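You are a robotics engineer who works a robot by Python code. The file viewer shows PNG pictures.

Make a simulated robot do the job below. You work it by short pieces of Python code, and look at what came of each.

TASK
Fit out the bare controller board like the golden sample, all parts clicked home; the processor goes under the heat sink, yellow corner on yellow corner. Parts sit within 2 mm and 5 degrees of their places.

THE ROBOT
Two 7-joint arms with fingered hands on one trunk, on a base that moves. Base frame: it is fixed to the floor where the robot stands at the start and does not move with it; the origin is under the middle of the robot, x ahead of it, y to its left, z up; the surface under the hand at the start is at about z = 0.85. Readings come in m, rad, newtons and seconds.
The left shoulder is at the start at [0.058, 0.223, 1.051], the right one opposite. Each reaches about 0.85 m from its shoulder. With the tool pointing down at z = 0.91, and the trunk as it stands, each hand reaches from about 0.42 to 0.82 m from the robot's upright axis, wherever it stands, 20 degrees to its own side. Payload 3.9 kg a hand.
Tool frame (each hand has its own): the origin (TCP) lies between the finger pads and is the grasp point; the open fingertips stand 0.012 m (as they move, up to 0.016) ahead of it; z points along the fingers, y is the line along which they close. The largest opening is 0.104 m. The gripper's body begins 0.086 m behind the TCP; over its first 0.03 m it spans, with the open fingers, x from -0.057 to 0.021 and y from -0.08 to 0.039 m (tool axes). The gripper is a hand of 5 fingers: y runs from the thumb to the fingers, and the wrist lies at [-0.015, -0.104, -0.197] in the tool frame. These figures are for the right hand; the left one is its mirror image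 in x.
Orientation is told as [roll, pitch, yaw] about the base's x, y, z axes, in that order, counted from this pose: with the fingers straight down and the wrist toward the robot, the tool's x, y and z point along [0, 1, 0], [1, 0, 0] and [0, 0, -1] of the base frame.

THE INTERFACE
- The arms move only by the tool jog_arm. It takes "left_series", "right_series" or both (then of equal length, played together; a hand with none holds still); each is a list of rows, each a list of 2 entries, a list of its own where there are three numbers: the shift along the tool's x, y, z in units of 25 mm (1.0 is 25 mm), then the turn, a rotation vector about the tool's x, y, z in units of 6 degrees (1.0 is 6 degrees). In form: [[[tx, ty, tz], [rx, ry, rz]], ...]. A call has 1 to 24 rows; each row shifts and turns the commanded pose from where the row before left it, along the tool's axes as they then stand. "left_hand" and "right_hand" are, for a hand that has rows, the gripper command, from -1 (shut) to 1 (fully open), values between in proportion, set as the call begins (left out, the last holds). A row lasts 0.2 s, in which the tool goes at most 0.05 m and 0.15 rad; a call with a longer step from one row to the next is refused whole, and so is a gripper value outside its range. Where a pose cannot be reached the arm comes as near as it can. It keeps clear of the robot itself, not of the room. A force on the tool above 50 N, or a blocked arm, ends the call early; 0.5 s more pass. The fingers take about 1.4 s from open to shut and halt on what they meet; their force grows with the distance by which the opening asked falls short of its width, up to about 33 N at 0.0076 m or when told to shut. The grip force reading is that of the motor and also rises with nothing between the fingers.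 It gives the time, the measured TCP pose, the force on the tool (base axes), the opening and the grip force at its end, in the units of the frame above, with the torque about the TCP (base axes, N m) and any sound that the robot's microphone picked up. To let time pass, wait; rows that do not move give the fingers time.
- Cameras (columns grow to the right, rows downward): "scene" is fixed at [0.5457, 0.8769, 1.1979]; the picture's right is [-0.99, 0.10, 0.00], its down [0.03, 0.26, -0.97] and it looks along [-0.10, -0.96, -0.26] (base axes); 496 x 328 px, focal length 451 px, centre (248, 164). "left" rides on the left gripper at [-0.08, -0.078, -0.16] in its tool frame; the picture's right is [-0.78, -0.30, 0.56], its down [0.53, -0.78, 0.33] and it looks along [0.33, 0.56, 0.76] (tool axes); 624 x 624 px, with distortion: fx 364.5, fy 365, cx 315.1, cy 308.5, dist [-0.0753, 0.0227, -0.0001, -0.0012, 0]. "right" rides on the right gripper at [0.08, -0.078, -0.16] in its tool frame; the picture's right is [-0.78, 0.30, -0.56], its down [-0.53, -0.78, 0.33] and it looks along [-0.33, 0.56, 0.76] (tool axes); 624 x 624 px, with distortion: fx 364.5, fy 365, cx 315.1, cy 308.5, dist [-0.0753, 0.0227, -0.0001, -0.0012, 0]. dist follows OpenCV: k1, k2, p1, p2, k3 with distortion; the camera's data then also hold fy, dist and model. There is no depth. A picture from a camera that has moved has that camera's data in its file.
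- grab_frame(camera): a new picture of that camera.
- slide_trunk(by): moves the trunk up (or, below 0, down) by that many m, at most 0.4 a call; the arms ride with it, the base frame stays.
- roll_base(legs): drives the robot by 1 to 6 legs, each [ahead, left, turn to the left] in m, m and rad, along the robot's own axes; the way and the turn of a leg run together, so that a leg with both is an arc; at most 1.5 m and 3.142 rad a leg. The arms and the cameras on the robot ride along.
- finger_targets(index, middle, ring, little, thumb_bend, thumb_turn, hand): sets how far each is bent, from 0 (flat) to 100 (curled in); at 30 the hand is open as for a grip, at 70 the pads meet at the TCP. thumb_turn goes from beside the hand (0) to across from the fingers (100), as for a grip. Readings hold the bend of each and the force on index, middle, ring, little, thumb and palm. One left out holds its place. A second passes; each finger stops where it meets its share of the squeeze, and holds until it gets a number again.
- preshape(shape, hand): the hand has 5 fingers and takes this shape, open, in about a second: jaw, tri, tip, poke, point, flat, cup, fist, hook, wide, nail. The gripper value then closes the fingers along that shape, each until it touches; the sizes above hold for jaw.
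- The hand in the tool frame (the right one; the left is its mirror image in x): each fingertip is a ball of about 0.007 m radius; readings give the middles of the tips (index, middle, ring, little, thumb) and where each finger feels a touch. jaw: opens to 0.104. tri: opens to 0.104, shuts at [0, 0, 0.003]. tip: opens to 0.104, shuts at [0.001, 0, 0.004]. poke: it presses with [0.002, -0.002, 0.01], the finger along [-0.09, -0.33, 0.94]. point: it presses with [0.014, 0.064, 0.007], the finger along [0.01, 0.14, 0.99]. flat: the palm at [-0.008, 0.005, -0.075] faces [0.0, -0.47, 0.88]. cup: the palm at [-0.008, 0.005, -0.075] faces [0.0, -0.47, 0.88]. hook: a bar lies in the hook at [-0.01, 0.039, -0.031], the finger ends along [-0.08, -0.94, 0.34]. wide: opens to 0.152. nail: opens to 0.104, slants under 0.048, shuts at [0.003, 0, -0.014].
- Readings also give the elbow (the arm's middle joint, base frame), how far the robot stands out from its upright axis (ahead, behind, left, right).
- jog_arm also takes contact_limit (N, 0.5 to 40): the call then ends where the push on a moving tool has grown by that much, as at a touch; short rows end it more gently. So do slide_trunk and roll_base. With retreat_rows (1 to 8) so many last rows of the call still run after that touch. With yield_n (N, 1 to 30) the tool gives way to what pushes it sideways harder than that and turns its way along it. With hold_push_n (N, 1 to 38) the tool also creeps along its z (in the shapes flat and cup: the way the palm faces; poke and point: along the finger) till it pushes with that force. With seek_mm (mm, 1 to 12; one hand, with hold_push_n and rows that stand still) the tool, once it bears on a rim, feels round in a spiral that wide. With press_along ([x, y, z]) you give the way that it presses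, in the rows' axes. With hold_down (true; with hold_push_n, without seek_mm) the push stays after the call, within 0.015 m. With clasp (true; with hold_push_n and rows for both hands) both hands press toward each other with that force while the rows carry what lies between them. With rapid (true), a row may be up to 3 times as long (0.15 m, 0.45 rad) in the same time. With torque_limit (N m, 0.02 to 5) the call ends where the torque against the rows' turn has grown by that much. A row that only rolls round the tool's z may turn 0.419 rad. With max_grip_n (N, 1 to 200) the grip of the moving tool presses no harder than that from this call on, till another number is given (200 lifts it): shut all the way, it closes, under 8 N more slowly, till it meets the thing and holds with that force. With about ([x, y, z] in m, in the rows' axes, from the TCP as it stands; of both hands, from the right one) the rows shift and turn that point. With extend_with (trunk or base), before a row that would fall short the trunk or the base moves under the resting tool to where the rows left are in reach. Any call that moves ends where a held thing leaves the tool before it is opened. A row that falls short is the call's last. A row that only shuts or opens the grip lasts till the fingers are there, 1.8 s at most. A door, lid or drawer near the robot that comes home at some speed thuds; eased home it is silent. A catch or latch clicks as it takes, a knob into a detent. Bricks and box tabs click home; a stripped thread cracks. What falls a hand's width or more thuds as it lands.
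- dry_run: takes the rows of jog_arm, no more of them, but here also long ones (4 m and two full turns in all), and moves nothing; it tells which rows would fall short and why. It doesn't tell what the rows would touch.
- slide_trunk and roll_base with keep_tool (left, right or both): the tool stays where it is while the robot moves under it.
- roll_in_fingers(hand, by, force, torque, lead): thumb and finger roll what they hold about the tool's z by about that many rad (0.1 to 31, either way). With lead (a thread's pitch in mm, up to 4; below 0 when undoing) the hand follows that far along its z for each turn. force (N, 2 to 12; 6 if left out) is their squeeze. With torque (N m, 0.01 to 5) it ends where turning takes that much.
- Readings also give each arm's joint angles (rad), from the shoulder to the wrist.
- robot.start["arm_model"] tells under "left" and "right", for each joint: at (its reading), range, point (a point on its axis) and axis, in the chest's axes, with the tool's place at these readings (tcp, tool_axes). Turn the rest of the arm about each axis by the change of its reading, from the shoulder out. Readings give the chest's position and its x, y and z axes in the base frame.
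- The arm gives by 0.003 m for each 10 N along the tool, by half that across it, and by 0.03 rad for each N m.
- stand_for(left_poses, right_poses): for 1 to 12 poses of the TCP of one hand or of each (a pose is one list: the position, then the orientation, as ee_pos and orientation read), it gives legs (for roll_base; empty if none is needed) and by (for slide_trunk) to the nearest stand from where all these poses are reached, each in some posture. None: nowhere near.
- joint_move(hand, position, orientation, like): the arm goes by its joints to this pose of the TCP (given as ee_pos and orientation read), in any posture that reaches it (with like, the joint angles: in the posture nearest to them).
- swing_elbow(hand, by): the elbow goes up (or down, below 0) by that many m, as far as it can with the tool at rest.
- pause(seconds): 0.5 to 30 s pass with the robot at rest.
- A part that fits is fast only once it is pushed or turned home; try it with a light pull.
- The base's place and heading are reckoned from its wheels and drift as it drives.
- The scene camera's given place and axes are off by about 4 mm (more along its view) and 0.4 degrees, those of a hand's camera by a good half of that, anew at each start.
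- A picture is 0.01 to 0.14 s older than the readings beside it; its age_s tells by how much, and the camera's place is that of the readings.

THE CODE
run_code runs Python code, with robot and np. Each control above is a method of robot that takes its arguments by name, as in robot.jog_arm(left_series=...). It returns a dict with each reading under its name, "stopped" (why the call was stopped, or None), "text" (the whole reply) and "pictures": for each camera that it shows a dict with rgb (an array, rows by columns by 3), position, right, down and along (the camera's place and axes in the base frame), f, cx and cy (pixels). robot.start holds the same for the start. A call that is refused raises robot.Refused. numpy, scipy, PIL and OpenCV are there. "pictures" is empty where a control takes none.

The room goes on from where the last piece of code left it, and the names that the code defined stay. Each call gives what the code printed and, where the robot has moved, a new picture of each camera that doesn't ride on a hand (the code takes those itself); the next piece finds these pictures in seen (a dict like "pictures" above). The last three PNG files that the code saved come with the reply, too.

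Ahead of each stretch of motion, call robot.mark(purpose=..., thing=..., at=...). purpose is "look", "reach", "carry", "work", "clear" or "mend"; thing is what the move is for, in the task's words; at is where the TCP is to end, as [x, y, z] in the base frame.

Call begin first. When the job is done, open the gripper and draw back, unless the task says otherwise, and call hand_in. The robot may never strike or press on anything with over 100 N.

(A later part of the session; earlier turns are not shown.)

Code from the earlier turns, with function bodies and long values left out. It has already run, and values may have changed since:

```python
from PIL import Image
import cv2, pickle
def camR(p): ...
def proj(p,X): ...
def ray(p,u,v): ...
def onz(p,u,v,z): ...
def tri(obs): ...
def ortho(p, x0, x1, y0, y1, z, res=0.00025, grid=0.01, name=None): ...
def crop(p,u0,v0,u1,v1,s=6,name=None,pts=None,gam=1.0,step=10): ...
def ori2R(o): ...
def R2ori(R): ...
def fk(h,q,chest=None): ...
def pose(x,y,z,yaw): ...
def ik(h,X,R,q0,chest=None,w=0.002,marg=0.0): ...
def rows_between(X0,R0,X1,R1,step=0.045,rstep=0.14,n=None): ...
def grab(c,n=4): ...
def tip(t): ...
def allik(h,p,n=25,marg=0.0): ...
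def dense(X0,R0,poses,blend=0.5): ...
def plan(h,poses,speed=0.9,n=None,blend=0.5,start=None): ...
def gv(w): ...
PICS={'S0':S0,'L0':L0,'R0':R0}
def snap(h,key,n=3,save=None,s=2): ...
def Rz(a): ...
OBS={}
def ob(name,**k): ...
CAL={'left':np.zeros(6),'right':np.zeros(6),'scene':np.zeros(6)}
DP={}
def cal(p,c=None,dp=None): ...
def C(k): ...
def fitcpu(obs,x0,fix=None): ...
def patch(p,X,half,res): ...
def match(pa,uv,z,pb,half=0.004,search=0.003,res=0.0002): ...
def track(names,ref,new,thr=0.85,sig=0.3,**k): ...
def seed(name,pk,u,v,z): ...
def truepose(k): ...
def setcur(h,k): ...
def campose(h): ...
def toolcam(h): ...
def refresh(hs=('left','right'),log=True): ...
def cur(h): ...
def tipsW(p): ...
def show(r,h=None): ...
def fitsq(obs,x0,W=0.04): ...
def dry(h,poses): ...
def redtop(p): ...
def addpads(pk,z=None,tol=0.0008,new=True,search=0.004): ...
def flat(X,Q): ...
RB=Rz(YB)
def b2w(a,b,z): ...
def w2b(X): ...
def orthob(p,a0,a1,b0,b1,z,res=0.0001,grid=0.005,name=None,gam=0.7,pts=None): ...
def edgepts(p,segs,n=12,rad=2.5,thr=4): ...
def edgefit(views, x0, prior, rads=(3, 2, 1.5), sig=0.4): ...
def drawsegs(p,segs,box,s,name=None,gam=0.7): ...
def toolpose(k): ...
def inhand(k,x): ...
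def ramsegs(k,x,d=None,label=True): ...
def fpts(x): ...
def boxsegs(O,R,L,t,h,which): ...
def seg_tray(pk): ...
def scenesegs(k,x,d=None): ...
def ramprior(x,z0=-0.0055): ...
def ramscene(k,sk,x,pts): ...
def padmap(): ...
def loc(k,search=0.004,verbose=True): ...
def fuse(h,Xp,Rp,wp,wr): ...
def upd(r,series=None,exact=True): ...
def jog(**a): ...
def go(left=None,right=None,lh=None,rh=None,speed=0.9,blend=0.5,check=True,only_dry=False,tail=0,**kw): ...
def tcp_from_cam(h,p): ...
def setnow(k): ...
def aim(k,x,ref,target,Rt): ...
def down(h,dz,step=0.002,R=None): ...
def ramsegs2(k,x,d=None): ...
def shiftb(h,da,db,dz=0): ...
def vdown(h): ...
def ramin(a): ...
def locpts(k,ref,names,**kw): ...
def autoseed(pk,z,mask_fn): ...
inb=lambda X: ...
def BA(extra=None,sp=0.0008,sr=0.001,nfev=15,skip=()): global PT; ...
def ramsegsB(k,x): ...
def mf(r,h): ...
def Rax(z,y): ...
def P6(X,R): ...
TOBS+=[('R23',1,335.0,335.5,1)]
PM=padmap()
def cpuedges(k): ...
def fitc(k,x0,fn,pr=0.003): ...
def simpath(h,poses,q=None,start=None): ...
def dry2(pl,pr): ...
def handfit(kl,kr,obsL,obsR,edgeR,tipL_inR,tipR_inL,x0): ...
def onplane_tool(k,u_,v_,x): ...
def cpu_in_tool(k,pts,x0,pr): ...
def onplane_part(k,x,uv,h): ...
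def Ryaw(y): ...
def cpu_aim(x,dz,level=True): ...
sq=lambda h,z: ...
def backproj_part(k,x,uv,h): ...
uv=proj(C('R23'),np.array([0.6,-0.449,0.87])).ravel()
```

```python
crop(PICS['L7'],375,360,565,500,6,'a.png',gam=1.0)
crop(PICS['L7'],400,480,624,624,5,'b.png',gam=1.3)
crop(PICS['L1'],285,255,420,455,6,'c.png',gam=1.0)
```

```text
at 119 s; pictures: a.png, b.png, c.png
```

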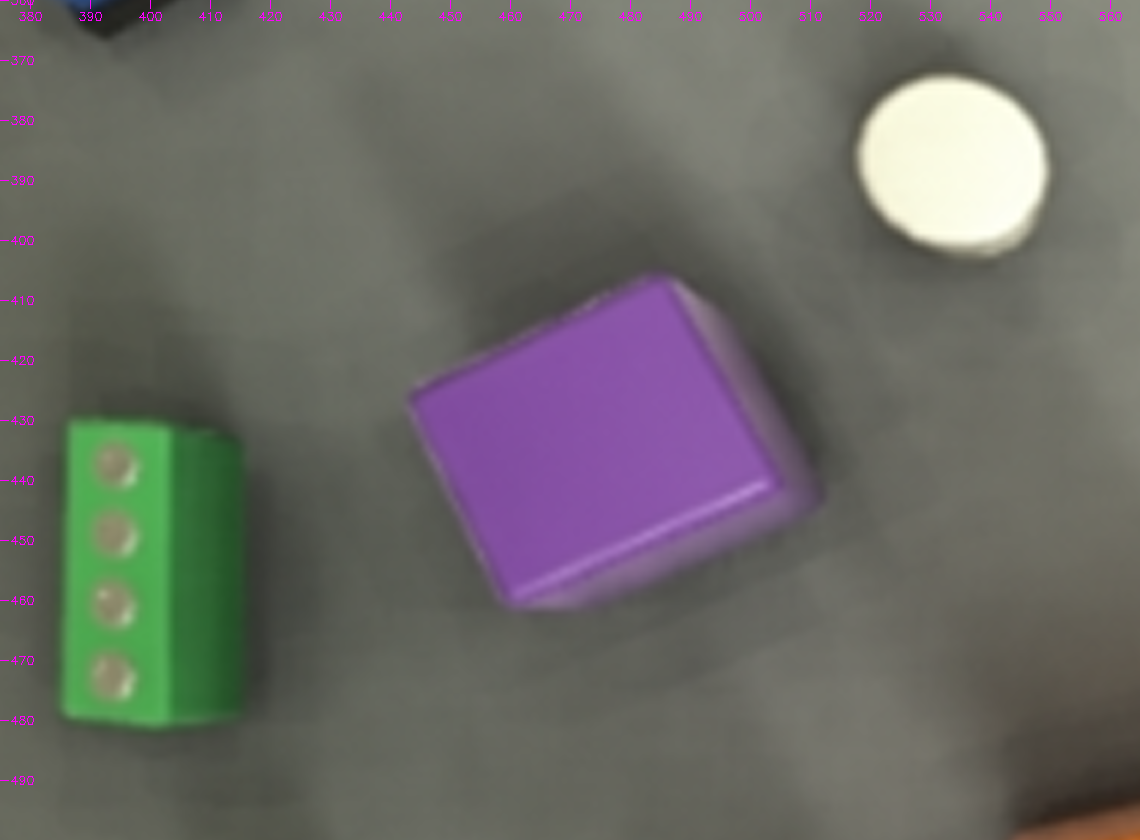

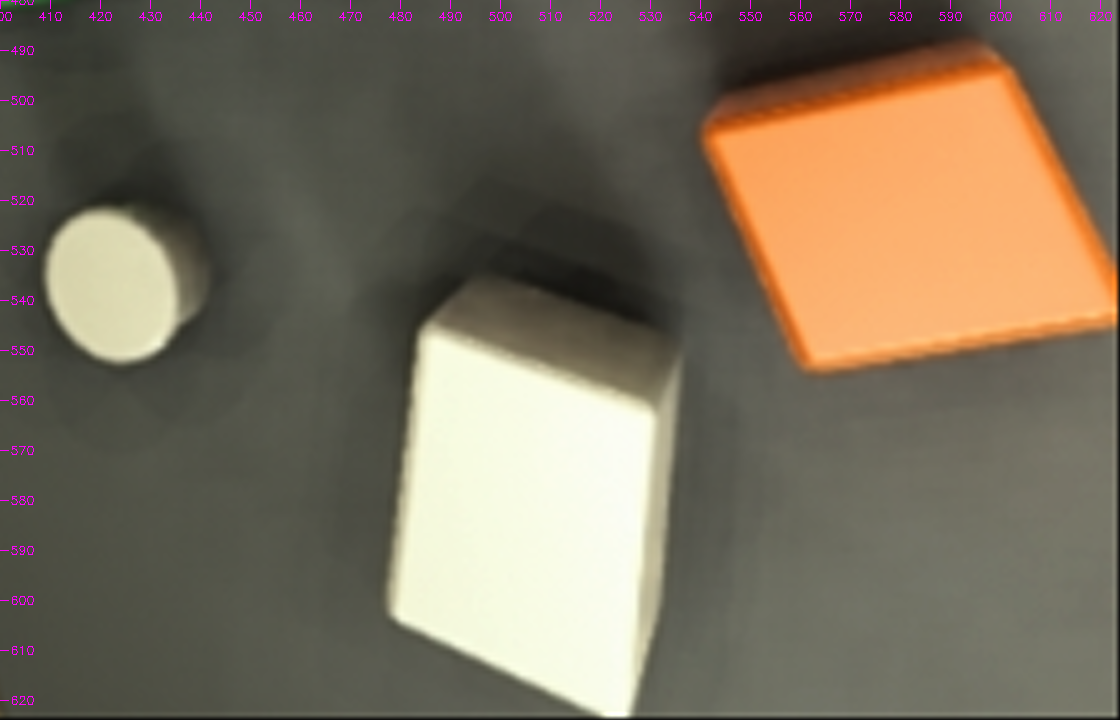

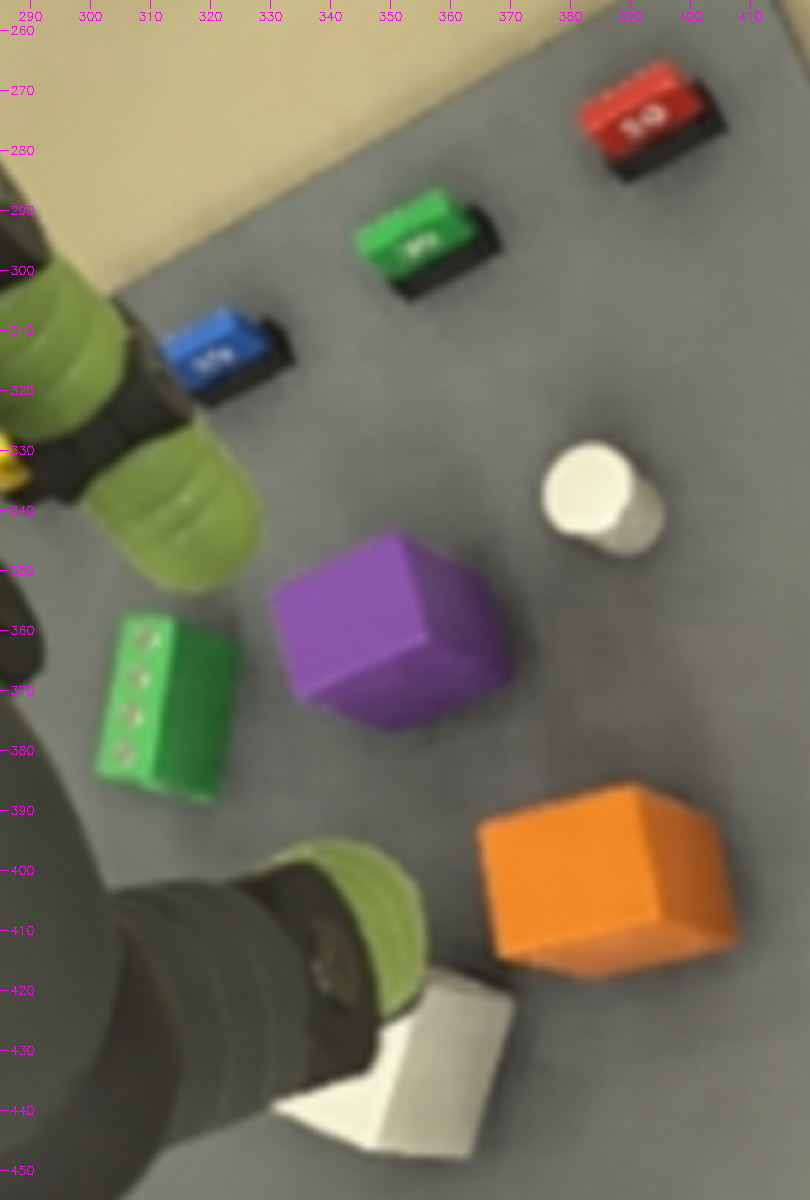

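```python
ob('lt_fr',L7=(529.0,227.0,0.8))
ob('lt_fl',L7=(311.8,364.8,0.8),S0=(54.5,307.3,0.7))
ob('f_red',L7=(519.2,271.4),L1=(390.0,271.0,0.5),S0=(121.2,239.0,0.5))
ob('f_grn',L7=(452.7,312.0),L1=(352.3,292.0,0.5),S0=(111.2,251.8,0.5))
ob('f_blu',L7=(392.4,348.1),L1=(317.7,311.3,0.7),S0=(99.6,266.3,0.5))
ob('f_yel',L7=(338.3,380.2),S0=(86.3,283.3,0.5))
for i,(a,b) in enumerate(zip([(394.2,437.3),(394.0,449.0),(393.8,460.8),(393.6,472.7)],[(309.3,361.2),(308.2,367.8),(306.8,374.2),(305.6,380.3)])): ob(f't_s{i}',L7=a,L1=b)
for i,(a,b,c_) in enumerate(zip([(386.3,429.8),(403.3,430.7),(403.3,481.0),(385.2,479.3)],[(305.3,357.3),(314.3,357.5),(310.3,385.3),(301.0,383.8)],[(126.3,275),(132.3,271.3),(147.7,275.5),(142.5,279.8)])): ob(f't_c{i}',L7=a+(0.6,),L1=b+(0.6,),S0=c_+(0.6,))
ob('cap1',L7=(533.7,386.7),L1=(383.0,336.5)); ob('cap2',L7=(422.2,537.0),S0=(169.4,283.0))
for i,(a,c_) in enumerate(zip([(483.8,544.8),(531.5,561.5),(526,626),(477.5,603.3)],[(182.6,257.3),(193,252.3),(205.7,258),(195,263)])): ob(f'w_r{i}',L7=a+(0.8,),S0=c_+(0.6,))
ob('w_r2',L1=(347.5,446.5,0.8)); ob('w_r3',L1=(330.3,439.5,0.8))
for i,(a,b,c_) in enumerate(zip([(540.3,506.3),(602,492.8),(627,543),(561.5,555)],[(364.7,392.5),(390.8,385.5),(394.8,408.3),(368,414.7)],[(182.3,247),(187.5,240.2),(200,240.5),(195.3,247.8)])): ob(f'o_r{i}',L7=a+(0.9,),L1=b+(0.7,),S0=c_+(0.7,))
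CAL0={k:v.copy() for k,v in CAL.items()}; print(CAL0)
import time; t0=time.time()
LT=['lt_fr','lt_fl','f_red','f_grn','f_blu','f_yel']+[f't_s{i}' for i in range(4)]+[f't_c{i}' for i in range(4)]+['cap1','cap2']+[f'w_r{i}' for i in range(4)]+[f'o_r{i}' for i in range(4)]
for n in LT:
    X,e=tri([(C(k),o[0],o[1]) for k,o in OBS[n].items()]); print(n,np.round(X*1000,1),np.round(w2b(X)*1000,1),[x.ravel().tolist() for x in e])
```

```text
{'left': array([-0.001 ,  0.0012, -0.0042,  0.0008, -0.0009,  0.0007]), 'right': array([-0.0005, -0.002 ,  0.0003,  0.0015, -0.0002,  0.0026]), 'scene': array([ 0.0036,  0.0001,  0.0011,  0.0043, -0.0051, -0.0024])}
lt_fr [709.7 126.7 853.2] [292.5 210.7 853.2] [[-0.2, -0.6], [-0.1, -0.0], [0.3, 0.4], [-0.0, -0.3], [0.5, -0.2], [0.2, 1.5]]
lt_fl [743.1 322.2 855.1] [291.5 409.  855.1] [[0.6, 0.8], [-0.6, -0.3]]
f_red [680.1 159.5 876.1] [257.7 237.9 876.1] [[0.7, 0.7], [-0.1, -0.2], [-0.2, -0.0]]
f_grn [688.1 206.7 876.2] [257.4 285.7 876.2] [[0.7, 0.8], [-0.1, -0.1], [-0.3, -0.1]]
f_blu [696.4 253.7 876.3] [257.4 333.5 876.3] [[0.6, 0.9], [-0.1, -0.2], [-0.3, -0.1]]
f_yel [704.8 300.8 876.1] [257.5 381.3 876.1] [[0.6, 0.7], [-0.5, -0.2]]
t_s0 [647.2 287.3 878.4] [203.1 358.  878.4] [[-0.1, 0.2], [0.1, -0.1]]
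t_s1 [641.5 291.8 877.8] [196.7 361.5 877.8] [[-0.2, 0.3], [0.1, -0.2]]
t_s2 [635.6 295.9 878.5] [190.2 364.5 878.5] [[-0.3, 0.4], [0.2, -0.2]]
t_s3 [629.8 299.8 879.2] [183.8 367.3 879.2] [[-0.2, 0.3], [0.1, -0.2]]
t_c0 [653.  289.1 879.3] [208.5 360.8 879.3] [[0.2, 1.4], [0.6, 0.2], [-0.9, -0.3]]
t_c1 [646.  279.4 879.3] [203.3 350.  879.3] [[0.7, 1.1], [0.3, 0.4], [-0.8, -0.3]]
t_c2 [621.7 296.5 880.1] [176.4 362.7 880.1] [[0.9, 1.3], [-0.2, -0.5], [-0.3, 0.1]]
t_c3 [628.6 306.4 879.9] [181.5 373.6 879.9] [[0.8, 1.3], [0.3, 0.3], [-0.9, -0.2]]
cap1 [623.  202.4 872.9] [194.  270.2 872.9] [[-0.1, 0.5], [0.1, -0.3]]
cap2 [591.8 307.1 872.7] [145.2 367.9 872.7] [[0.9, 1.4], [-0.6, 0.0]]
w_r0 [573.9 272.9 893.6] [133.4 331.1 893.6] [[1.2, 1.7], [-0.6, 0.1]]
w_r1 [558.9 258.2 893.5] [121.2 314.1 893.5] [[1.3, 1.6], [-0.5, 0.1]]
w_r2 [540.7 277.6 893.1] [ 99.9 330.  893.1] [[0.7, 1.2], [-0.7, -0.0], [0.3, 0.7]]
w_r3 [555.6 291.6 893. ] [112.1 346.4 893. ] [[1.4, 1.5], [-0.4, 0.1], [-0.2, -0.1]]
o_r0 [575.2 239.3 894. ] [140.5 298.2 894. ] [[0.5, 1.0], [0.2, 0.1], [-0.4, -0.0]]
o_r1 [567.4 214.  893.4] [137.3 272.  893.4] [[-0.8, 0.3], [0.4, 0.1], [-0.1, -0.1]]
o_r2 [548.1 220.3 894.5] [117.2 274.8 894.5] [[0.9, 2.1], [0.3, -0.3], [-0.4, 0.1]]
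o_r3 [555.6 245.4 894.6] [120.2 300.9 894.6] [[0.7, 1.8], [0.4, 0.1], [-0.6, 0.0]]
at 119 s; pictures: none, as the robot has not moved
```

```python
DP0={k:v.copy() for k,v in DP.items()}; PT0=dict(PT); PM0=dict(PM)
t0=time.time(); sd=BA(nfev=10); print(time.time()-t0)
PM=padmap()
print('pad shift',np.mean([PM[n]-PM0[n] for n in PM if n in PM0],0)*1000, len(PM))
print(np.round(DP['L7']*1000,1),np.round(DP['L1']*1000,1))
for n in LT+['w_stL','w_stR','rt_hole']: print(n,np.round(PT[n]*1000,1),np.round(w2b(PT[n])*1000,1),np.round(sd[n]*1000,1))
print([ (t[0],t[1]) for t in TOBS])
```

```text
left [-1.   1.5 -4.3  0.3 -1.1  0.8] +- [0.6 0.6 0.7 1.9 2.  1.4]
right [-0.6 -2.1 -0.   2.4 -0.6  2.4] +- [0.3 0.3 0.4 0.9 1.  0.9]
scene [ 2.1 -0.2  0.4  4.5 -6.9 -2.7] +- [1.3 1.4 1.8 1.5 1.3 2.1]
rms 0.4864896592957614 ZB 0.8813534618798562 0.00045578772085967456 186
  big rt_r2a {'R5': array([-0.2,  1.8])}
30.863522052764893
pad shift [-0.1719  0.1244  0.185 ] 134
[-0.5  0.2 -0.4  0.1  0.2  0.2] [-0.7  0.2 -0.3 -0.1  0.3  0.5]
lt_fr [709.5 126.8 853. ] [292.3 210.8 853. ] [0.8 0.5 0.9]
lt_fl [743.  322.5 855.2] [291.3 409.3 855.2] [1.  1.  1.2]
f_red [679.9 159.8 875.9] [257.4 238.1 875.9] [0.7 0.6 1. ]
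f_grn [687.9 206.9 876.1] [257.2 285.9 876.1] [0.7 0.6 1. ]
f_blu [696.2 254.  876.3] [257.1 333.7 876.3] [0.8 0.6 1. ]
f_yel [704.6 301.1 876.1] [257.2 381.6 876.1] [0.8 0.7 1. ]
t_s0 [645.8 286.7 880.2] [201.8 357.2 880.2] [0.9 0.9 1.9]
t_s1 [640.2 291.2 879.6] [195.6 360.7 879.6] [0.8 0.9 1.9]
t_s2 [634.4 295.3 880.2] [189.1 363.6 880.2] [0.8 0.9 1.8]
t_s3 [628.6 299.1 881. ] [182.8 366.4 881. ] [0.8 0.9 1.8]
t_c0 [652.9 289.1 879.4] [208.4 360.7 879.4] [0.7 0.7 1.1]
t_c1 [645.9 279.6 879.5] [203.1 350.2 879.5] [0.7 0.7 1. ]
t_c2 [621.6 296.7 880.1] [176.2 362.9 880.1] [0.7 0.7 1. ]
t_c3 [628.5 306.5 880. ] [181.4 373.7 880. ] [0.7 0.7 1. ]
cap1 [622.1 202.6 873.8] [193.2 270.2 873.8] [0.6 0.5 1.4]
cap2 [591.8 307.2 872.9] [145.1 368.  872.9] [0.6 0.7 0.9]
w_r0 [573.9 273.1 893.9] [133.4 331.3 893.9] [0.6 0.7 1.1]
w_r1 [558.8 258.5 893.8] [121.1 314.3 893.8] [0.6 0.6 1.1]
w_r2 [540.5 277.7 893.5] [ 99.7 330.  893.5] [0.6 0.7 1. ]
w_r3 [555.5 291.9 893.2] [112.  346.6 893.2] [0.6 0.7 1. ]
o_r0 [574.9 239.4 894.4] [140.2 298.3 894.4] [0.6 0.6 1.1]
o_r1 [566.7 214.1 894.2] [136.6 271.9 894.2] [0.6 0.6 1.2]
o_r2 [548.  220.4 894.6] [117.  274.9 894.6] [0.6 0.6 1.1]
o_r3 [555.5 245.5 894.8] [120.1 300.9 894.8] [0.6 0.6 1.1]
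w_stL [432.5  53.1 906.7] [ 32.4  90.1 906.7] [0.3 0.3 0.6]
w_stR [418.2 -27.5 906.3] [ 32.3   8.2 906.3] [0.3 0.4 0.9]
rt_hole [ 607.1 -409.4  859.3] [ 284.6 -335.1  859.3] [0.4 0.5 0.7]
[('R0', 0), ('R0', 1), ('R0', 2), ('R0', 4), ('L0', 0), ('L0', 1), ('L0', 2), ('L0', 4), ('R1', 0), ('R1', 1), ('R2', 0), ('R2', 1), ('R5', 0), ('R5', 1), ('R23', 1)]
at 119 s; pictures: none, as the robot has not moved
```

```python
s=snap('scene','S19',6)
def toolview(k,h,xt=0.0,y0=-0.09,y1=0.08,z0=-0.11,z1=0.03,res=0.0002,name=None,pose_=None):
    X,R=pose_ or cur(h); ys=np.arange(y1,y0,-res); zs=np.arange(z0,z1,res)
    Q=np.stack(np.broadcast_arrays(xt,ys[None,:],zs[:,None]),-1)@R.T+X
    uv=proj(C(k),Q).astype(np.float32); im=np.ascontiguousarray(cv2.remap((255*(PICS[k]['rgb']/255.)**0.6).astype(np.uint8),uv[...,0],uv[...,1],cv2.INTER_CUBIC))
    for z in np.arange(z0,z1,0.01):
        r=int(round((z-z0)/res)); cv2.putText(im,f'{z*1000:.0f}',(2,r+4),0,0.4,(255,0,255),1)
        for y in np.arange(y0,y1,0.01): cv2.circle(im,(int(round((y1-y)/res)),r),1,(255,0,255),-1)
    for y in np.arange(y0,y1,0.01): cv2.putText(im,f'{y*1000:.0f}',(int(round((y1-y)/res))-10,im.shape[0]-5),0,0.4,(255,0,255),1)
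    if name: Image.fromarray(im).save(name)
toolview('S19','left',0.0,name='a.png')
```

```text
at 119 s; pictures: a.png
```

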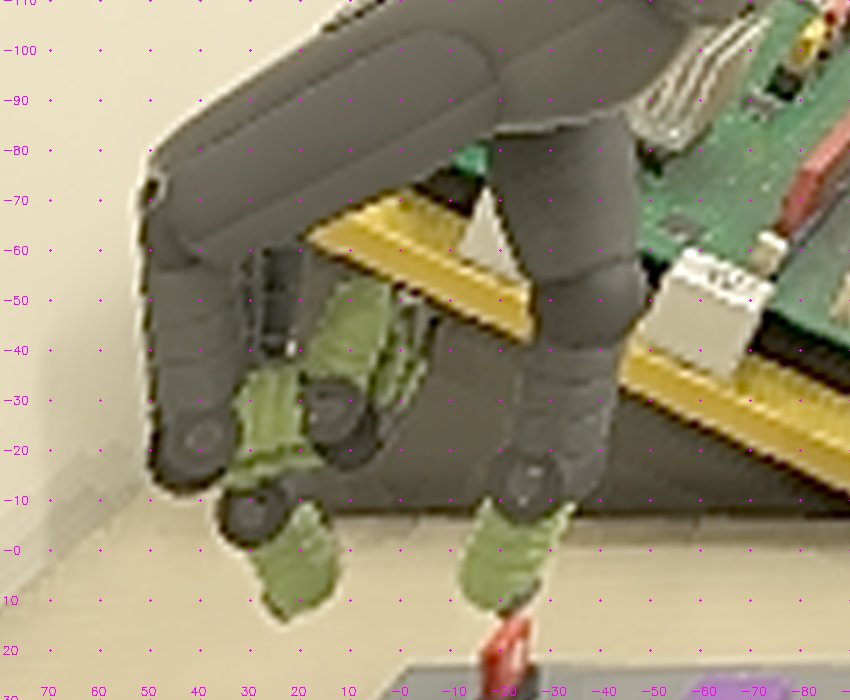

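```python
c=C('L7')
for nm,cs in (('yel',[(326.8,383.7),(346.8,371.0),(350.0,376.7),(329.5,389.3)]),('blu',[(379.3,352.0),(401.8,338.0),(405.8,344.0),(382.8,358.3)]),('grn',[(438.2,316.8),(462.5,301.3),(467.3,307.5),(442.8,322.3)]),('red',[(502.8,277.3),(530.0,259.8),(535.8,265.3),(508.2,283.0)])):
    print(nm,[np.round(w2b(onz(c,*uv,0.8761))[:2]*1000,1).tolist() for uv in cs])
loc('R42'); 
for k in PICS:
    if k[0] in 'RL':
        cc=C(k); uv=proj(cc,b2w(0,-0.06,0.89)).ravel(); d=cc['position']-b2w(0,-0.06,0.89)
        if 0<uv[0]<624 and 0<uv[1]<624 and np.dot(-d,cc['along'])>0: print(k,np.round(uv),np.round(RB.T@d*1000),k in DP)
```

```text
yel [[259.5, 391.6], [260.1, 372.5], [254.9, 371.8], [254.4, 391.0]]
blu [[259.8, 343.6], [260.1, 324.5], [254.7, 324.0], [254.3, 343.3]]
grn [[259.7, 295.7], [260.1, 277.0], [254.6, 276.6], [254.5, 295.0]]
red [[259.7, 248.0], [260.2, 228.9], [255.0, 228.5], [254.5, 247.6]]
loc R42 31 of 66 shift [-0.8 -0.6 -0. ] dp [ 0.8  0.5  0.1  0.2 -0.2 -0.8] rms px 0.09
R8 [387. 425.] [-121.  177.  214.] False
R9 [387. 425.] [-121.  177.  214.] False
R10 [387. 427.] [-119.  177.  214.] True
R11 [399. 407.] [-118.  180.  183.] True
R12 [405. 402.] [-117.  182.  176.] True
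R13 [407. 403.] [-117.  183.  176.] True
R14 [410. 403.] [-117.  184.  174.] True
R15 [415. 402.] [-117.  184.  168.] True
R16 [414. 402.] [-117.  185.  170.] True
R19 [ 57. 413.] [ 17.  12. 200.] True
R20 [ 38. 416.] [ 19.  19. 184.] True
R21 [ 43. 418.] [ 19.  16. 182.] True
R22 [ 42. 416.] [ 19.  17. 178.] True
R30 [403. 240.] [ 186. -274.   75.] False
L2 [210. 554.] [ 59. -17. 334.] True
R31 [403. 241.] [ 186. -274.   74.] True
L3 [175. 568.] [ 40. -45. 311.] True
R32 [403. 240.] [ 186. -275.   74.] True
L4 [174. 571.] [ 38. -46. 309.] False
R33 [402. 240.] [ 186. -275.   75.] False
L5 [173. 571.] [ 38. -46. 309.] False
R34 [402. 240.] [ 186. -275.   74.] True
R42 [156. 214.] [113.  31. 166.] True
R43 [161. 204.] [111.  32. 157.] True
R44 [162. 195.] [112.  33. 152.] True
R45 [158. 207.] [112.  33. 162.] True
R46 [158. 199.] [111.  33. 153.] True
R47 [158. 198.] [110.  33. 153.] True
at 119 s; pictures: none, as the robot has not moved
```

```python
for k in('R43','R44','R45'): loc(k,verbose=False)
ims=[orthob(C(k),-0.015,0.015,-0.120,-0.005,0.891,res=0.0001,grid=0.005,gam=0.45) for k in('R44','R20','R15','L2')]
Image.fromarray(np.vstack(ims)).save('a.png')
crop(PICS['R44'],45,120,230,275,6,'b.png',gam=0.45)
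```

```text
at 119 s; pictures: a.png, b.png
```

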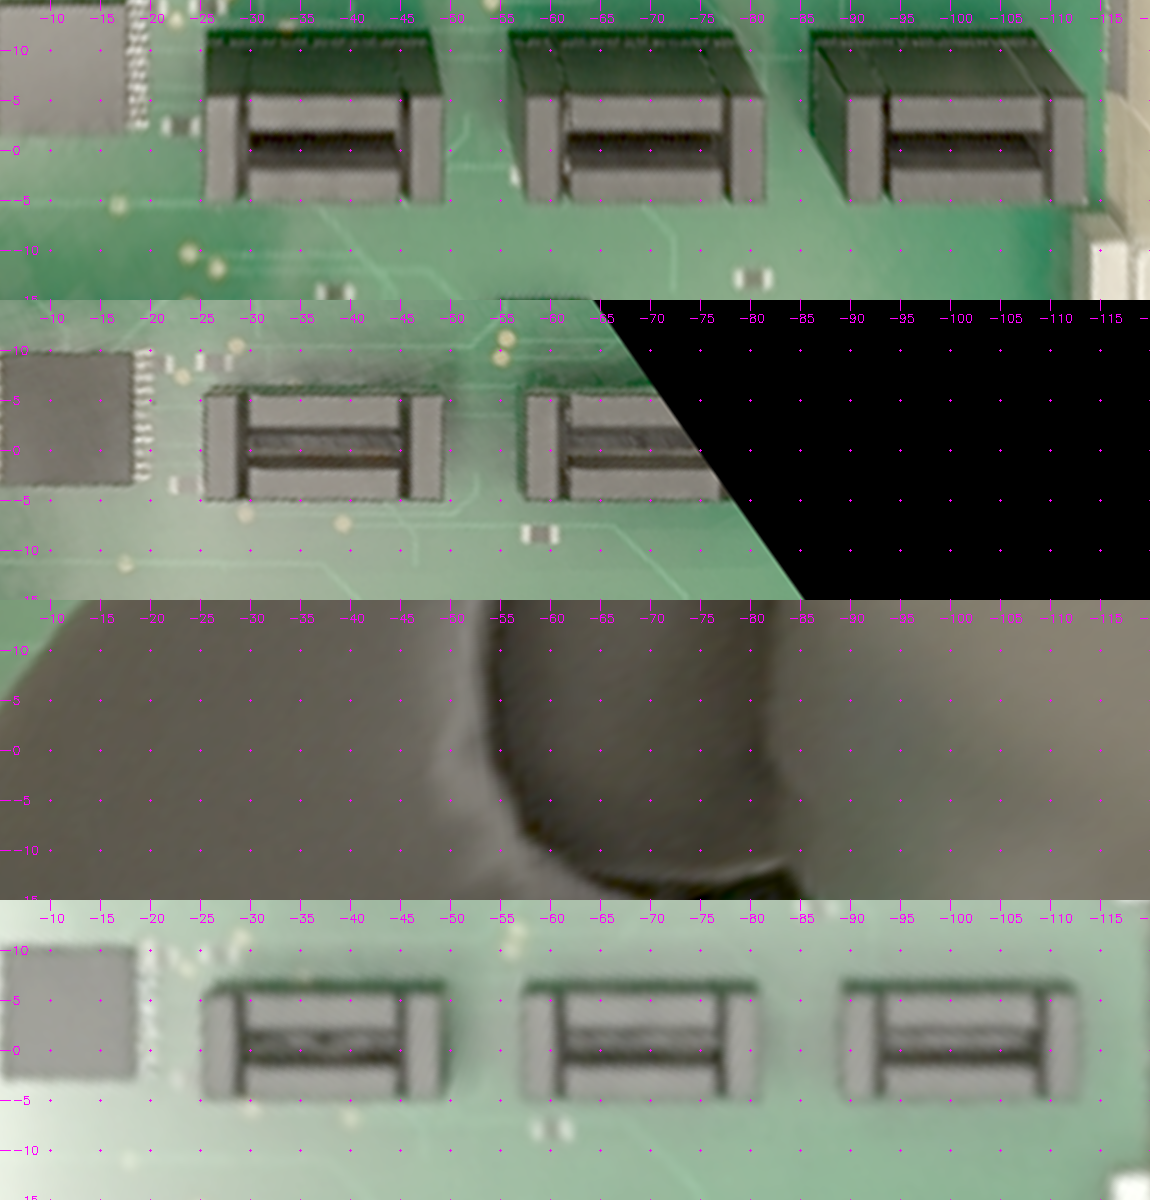

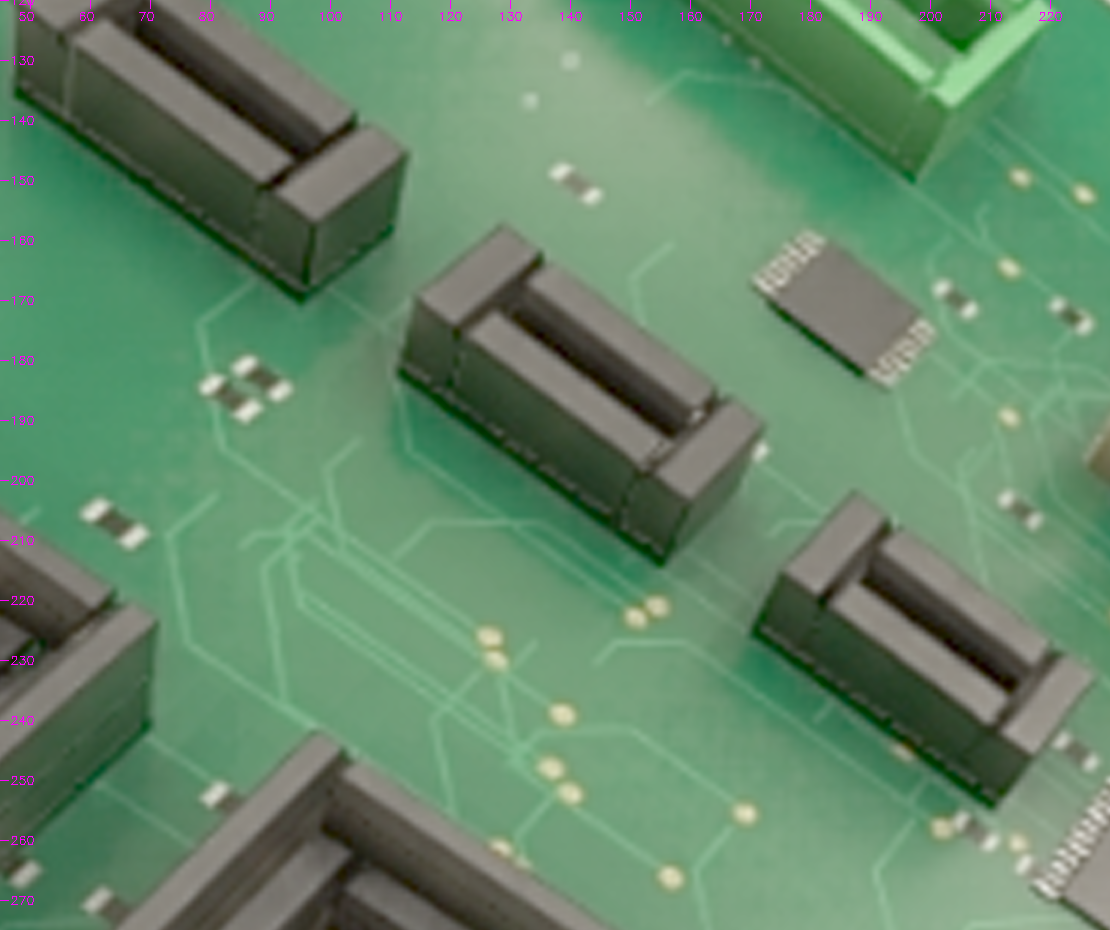

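```python
ims=[orthob(C(k),0.030,0.080,-0.115,-0.015,0.894,res=0.0001,grid=0.005,gam=0.45) for k in('R44','L2')]
Image.fromarray(np.vstack(ims)).save('a.png')
ims=[orthob(C(k),-0.075,-0.035,-0.120,-0.060,0.892,res=0.0001,grid=0.005,gam=0.8) for k in('R44','L2','R19','R42')]
Image.fromarray(np.vstack([np.hstack(ims[:2]),np.hstack(ims[2:])])).save('b.png')
ims=[orthob(C(k),0.030,0.080,-0.115,-0.015,0.894,res=0.0001,grid=0.005,gam=0.45) for k in('R19','R42')]
Image.fromarray(np.vstack(ims)).save('c.png')
```

```text
at 119 s; pictures: a.png, b.png, c.png
```

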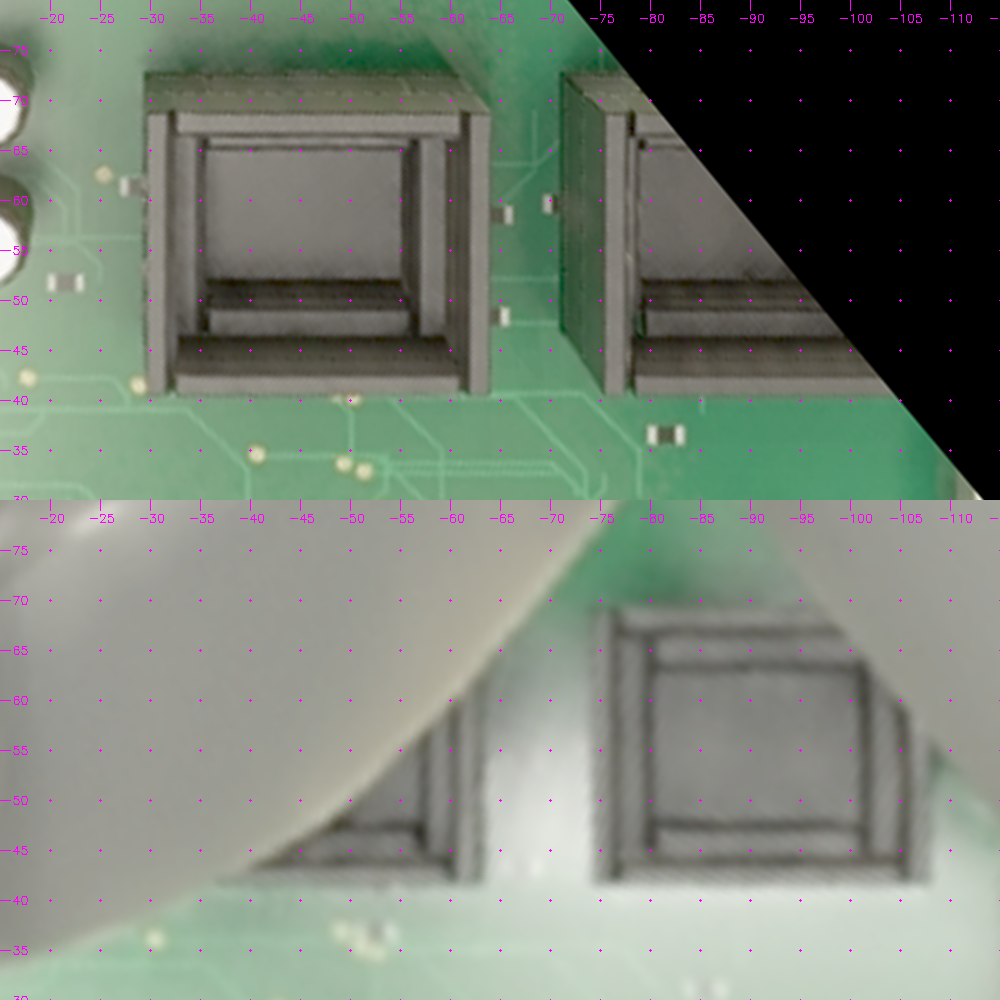

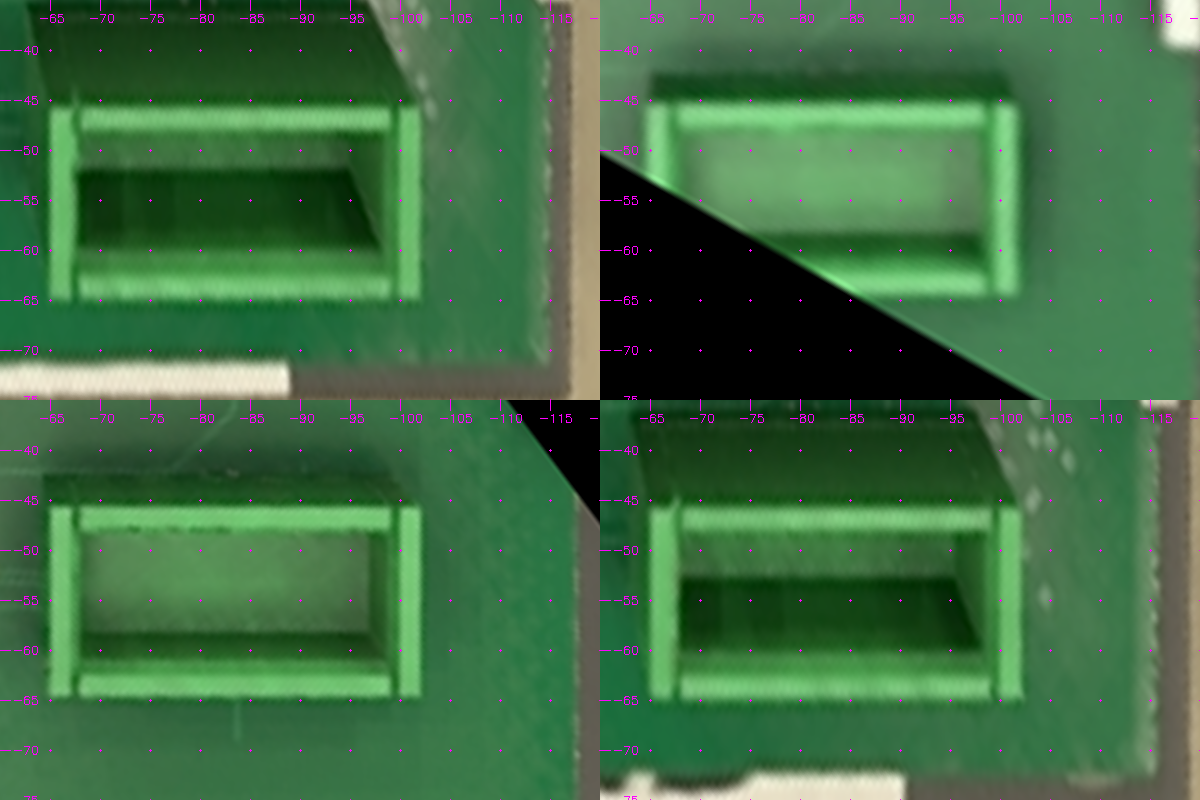

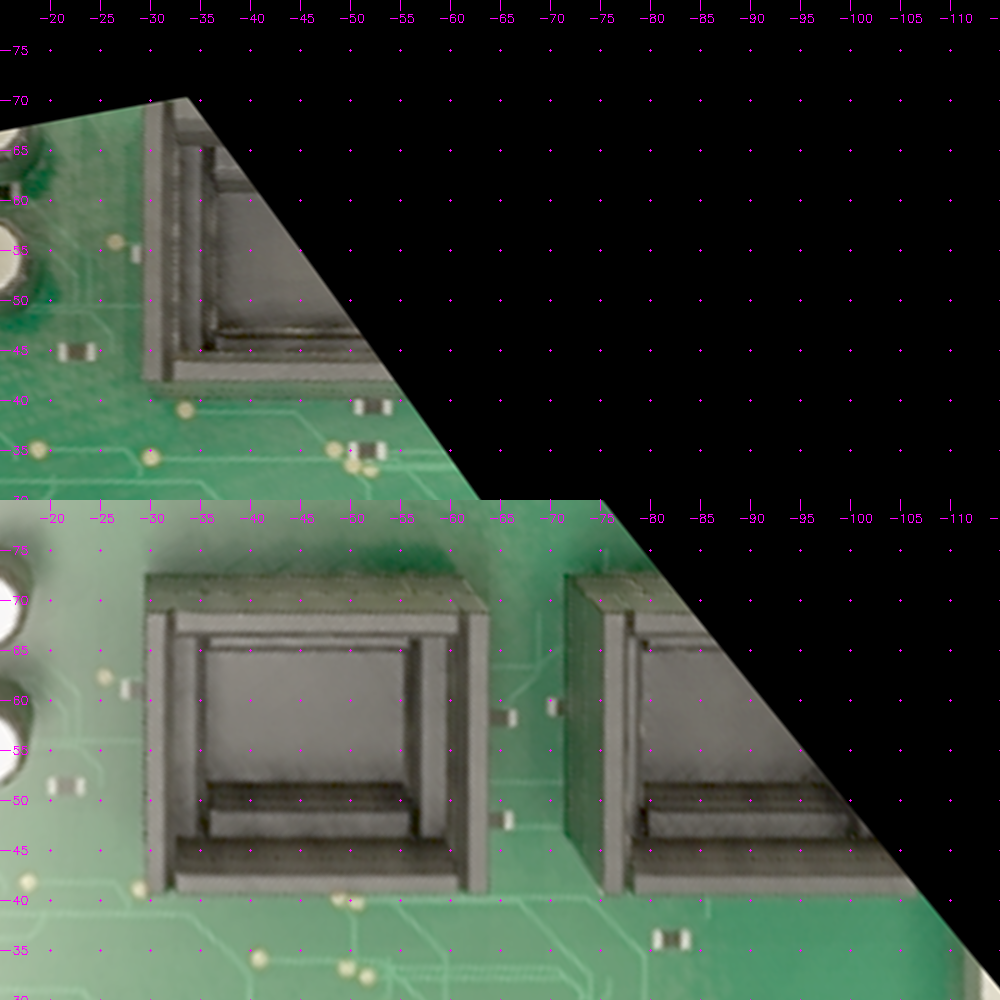

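```python
SOCK=dict(fY=(0.00035,-0.0374,0.8906),fR=(0.00035,-0.0694,0.8906),fB=(0.00035,-0.1014,0.8906),rW=(0.0556,-0.0465,0.8918),rO=(0.0556,-0.0914,0.8918),term=(-0.055,-0.0834,0.8917))
FU=dict(fY=b2w(0.2572,0.3817,0.8761),fB=b2w(0.2572,0.3338,0.8761),fR=b2w(0.2573,0.23825,0.8761))
HS=b2w(0.2846,-0.3762,0.8852); print(HS)
off=0.011
X,R=cur('right')
pr=[pose(X[0],X[1],0.925+off,-187),pose(0.44,-0.08,0.955+off,-150),pose(0.48,-0.25,0.955+off,-85),pose(0.56,-0.41,0.945+off,-25),pose(HS[0],HS[1],0.915+off,-10)]
pl=[pose(FU['fY'][0],FU['fY'][1],0.915,-10),pose(FU['fY'][0],FU['fY'][1],0.895,-10)]
print(simpath('right',pr)); print(simpath('left',pl))
go(left=pl,right=pr,speed=0.98,only_dry=True)
for n,(a,b,z) in SOCK.items():
    W=b2w(a,b,z+0.012); print(n,simpath('left',[pose(0.6,0.2,0.95,-10),pose(*W,-10)]))
```

```text
[ 0.5999 -0.4499  0.8852]
{'q': array([ 2.32,  1.11, -2.17,  1.46, -1.64,  0.96, -2.59]), 'elbow': array([ 0.198, -0.51 ,  1.129]), 'wrist': array([ 0.495, -0.447,  1.123]), 'lowest_elbow': np.float64(1.129), 'err': np.float64(0.0)}
{'q': array([ 1.62,  0.69, -1.18,  1.09,  1.22, -1.17,  0.19]), 'elbow': array([0.321, 0.418, 1.027]), 'wrist': array([0.604, 0.334, 1.092]), 'lowest_elbow': np.float64(1.027), 'err': np.float64(0.0)}
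23 rows: every row is in reach
left fingertips at the last pose, as now bent (base frame): [[0.723, 0.297, 0.891], [0.702, 0.309, 0.942], [0.702, 0.326, 0.95], [0.703, 0.337, 0.957], [0.685, 0.304, 0.892]]
right fingertips at the last pose, as now bent (base frame): [[0.606, -0.444, 0.932], [0.598, -0.457, 0.973], [0.593, -0.473, 0.98], [0.59, -0.483, 0.985], [0.595, -0.444, 0.933]]
fY {'q': array([ 1.68,  0.12, -1.35,  2.13,  0.97, -1.89,  1.65]), 'elbow': array([0.385, 0.242, 1.036]), 'wrist': array([ 0.279, -0.034,  1.1  ]), 'lowest_elbow': np.float64(1.036), 'err': np.float64(0.0)}
fR {'q': array([ 1.69,  0.02, -1.37,  2.05,  0.96, -1.9 ,  1.67]), 'elbow': array([0.386, 0.209, 1.038]), 'wrist': array([ 0.273, -0.066,  1.1  ]), 'lowest_elbow': np.float64(1.038), 'err': np.float64(0.0)}
fB {'q': array([ 1.7 , -0.08, -1.38,  1.96,  0.95, -1.9 ,  1.69]), 'elbow': array([0.383, 0.177, 1.041]), 'wrist': array([ 0.268, -0.097,  1.1  ]), 'lowest_elbow': np.float64(1.041), 'err': np.float64(0.0)}
rW {'q': array([ 1.68,  0.11, -1.36,  1.93,  0.93, -1.79,  1.5 ]), 'elbow': array([0.385, 0.239, 1.036]), 'wrist': array([ 0.332, -0.053,  1.101]), 'lowest_elbow': np.float64(1.036), 'err': np.float64(0.0)}
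rO {'q': array([ 1.69, -0.03, -1.38,  1.82,  0.92, -1.79,  1.53]), 'elbow': array([0.385, 0.194, 1.04 ]), 'wrist': array([ 0.324, -0.097,  1.101]), 'lowest_elbow': np.float64(1.04), 'err': np.float64(0.0)}
term {'q': array([ 1.73, -0.08, -1.39,  2.15,  1.04, -1.99,  1.87]), 'elbow': array([0.383, 0.178, 1.051]), 'wrist': array([ 0.216, -0.07 ,  1.101]), 'lowest_elbow': np.float64(1.041), 'err': np.float64(0.0)}
at 119 s; pictures: scene
```

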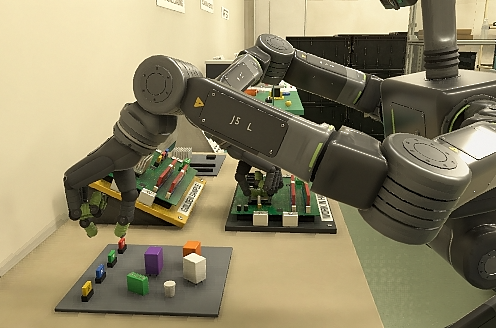

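```python
wa=[w2b(onz(C('L7'),u,v,0.850))[0] for u,v in((280,270),(420,190),(580,45))]; print(np.round(wa,3))
if min(wa)>0.2572+0.065:
    robot.mark(purpose='reach',thing='yellow fuse and heat sink',at=[round(v,4) for v in pl[-1][:3]])
    r=go(left=pl,right=pr,speed=0.98,lh=gv(0.018),rh=gv(0.04))
    r=upd(robot.preshape(shape='tri',hand='right')); show(r)
    p=snap('left','L8',5); crop(p,270,290,430,440,7,'a.png',gam=0.8)
    p=snap('right','R48',5,save='b.png')
```

```text
[0.41  0.385 0.409]
stopped: None t 124.4
left pos [704.4 300.8 895.4] ori [ -0.07   0.12 -10.09] F [-0.5, 0.1, -1.1] M [0.0, -0.04, 0.02] w 0.0176 gf 0.2 ff [0.0, 0.0, 0.0, 0.0, 0.0, 0.0]
right pos [ 602.1 -447.   913.3] ori [ 0.33 -0.36 -9.88] F [-0.4, -0.5, -0.8] M [-0.01, 0.01, -0.03] w 0.0407 gf 0.0 ff [0.0, 0.1, 0.1, 0.1, 0.0, 0.0]
stopped: None t 125.3
left pos [704.3 300.7 895.4] ori [ -0.09   0.15 -10.11] F [0.2, 0.1, 0.6] M [0.03, 0.02, 0.04] w 0.0176 gf 0.1 ff [0.0, 0.0, 0.0, 0.1, 0.0, 0.0]
right pos [ 602.1 -447.   913.3] ori [ 0.33 -0.33 -9.87] F [0.4, -0.1, -0.1] M [0.0, -0.01, -0.02] w 0.0971 gf 0.0 ff [0.1, 0.0, 0.0, 0.0, 0.0, 0.0]
at 127 s; pictures: scene, a.png, b.png
```

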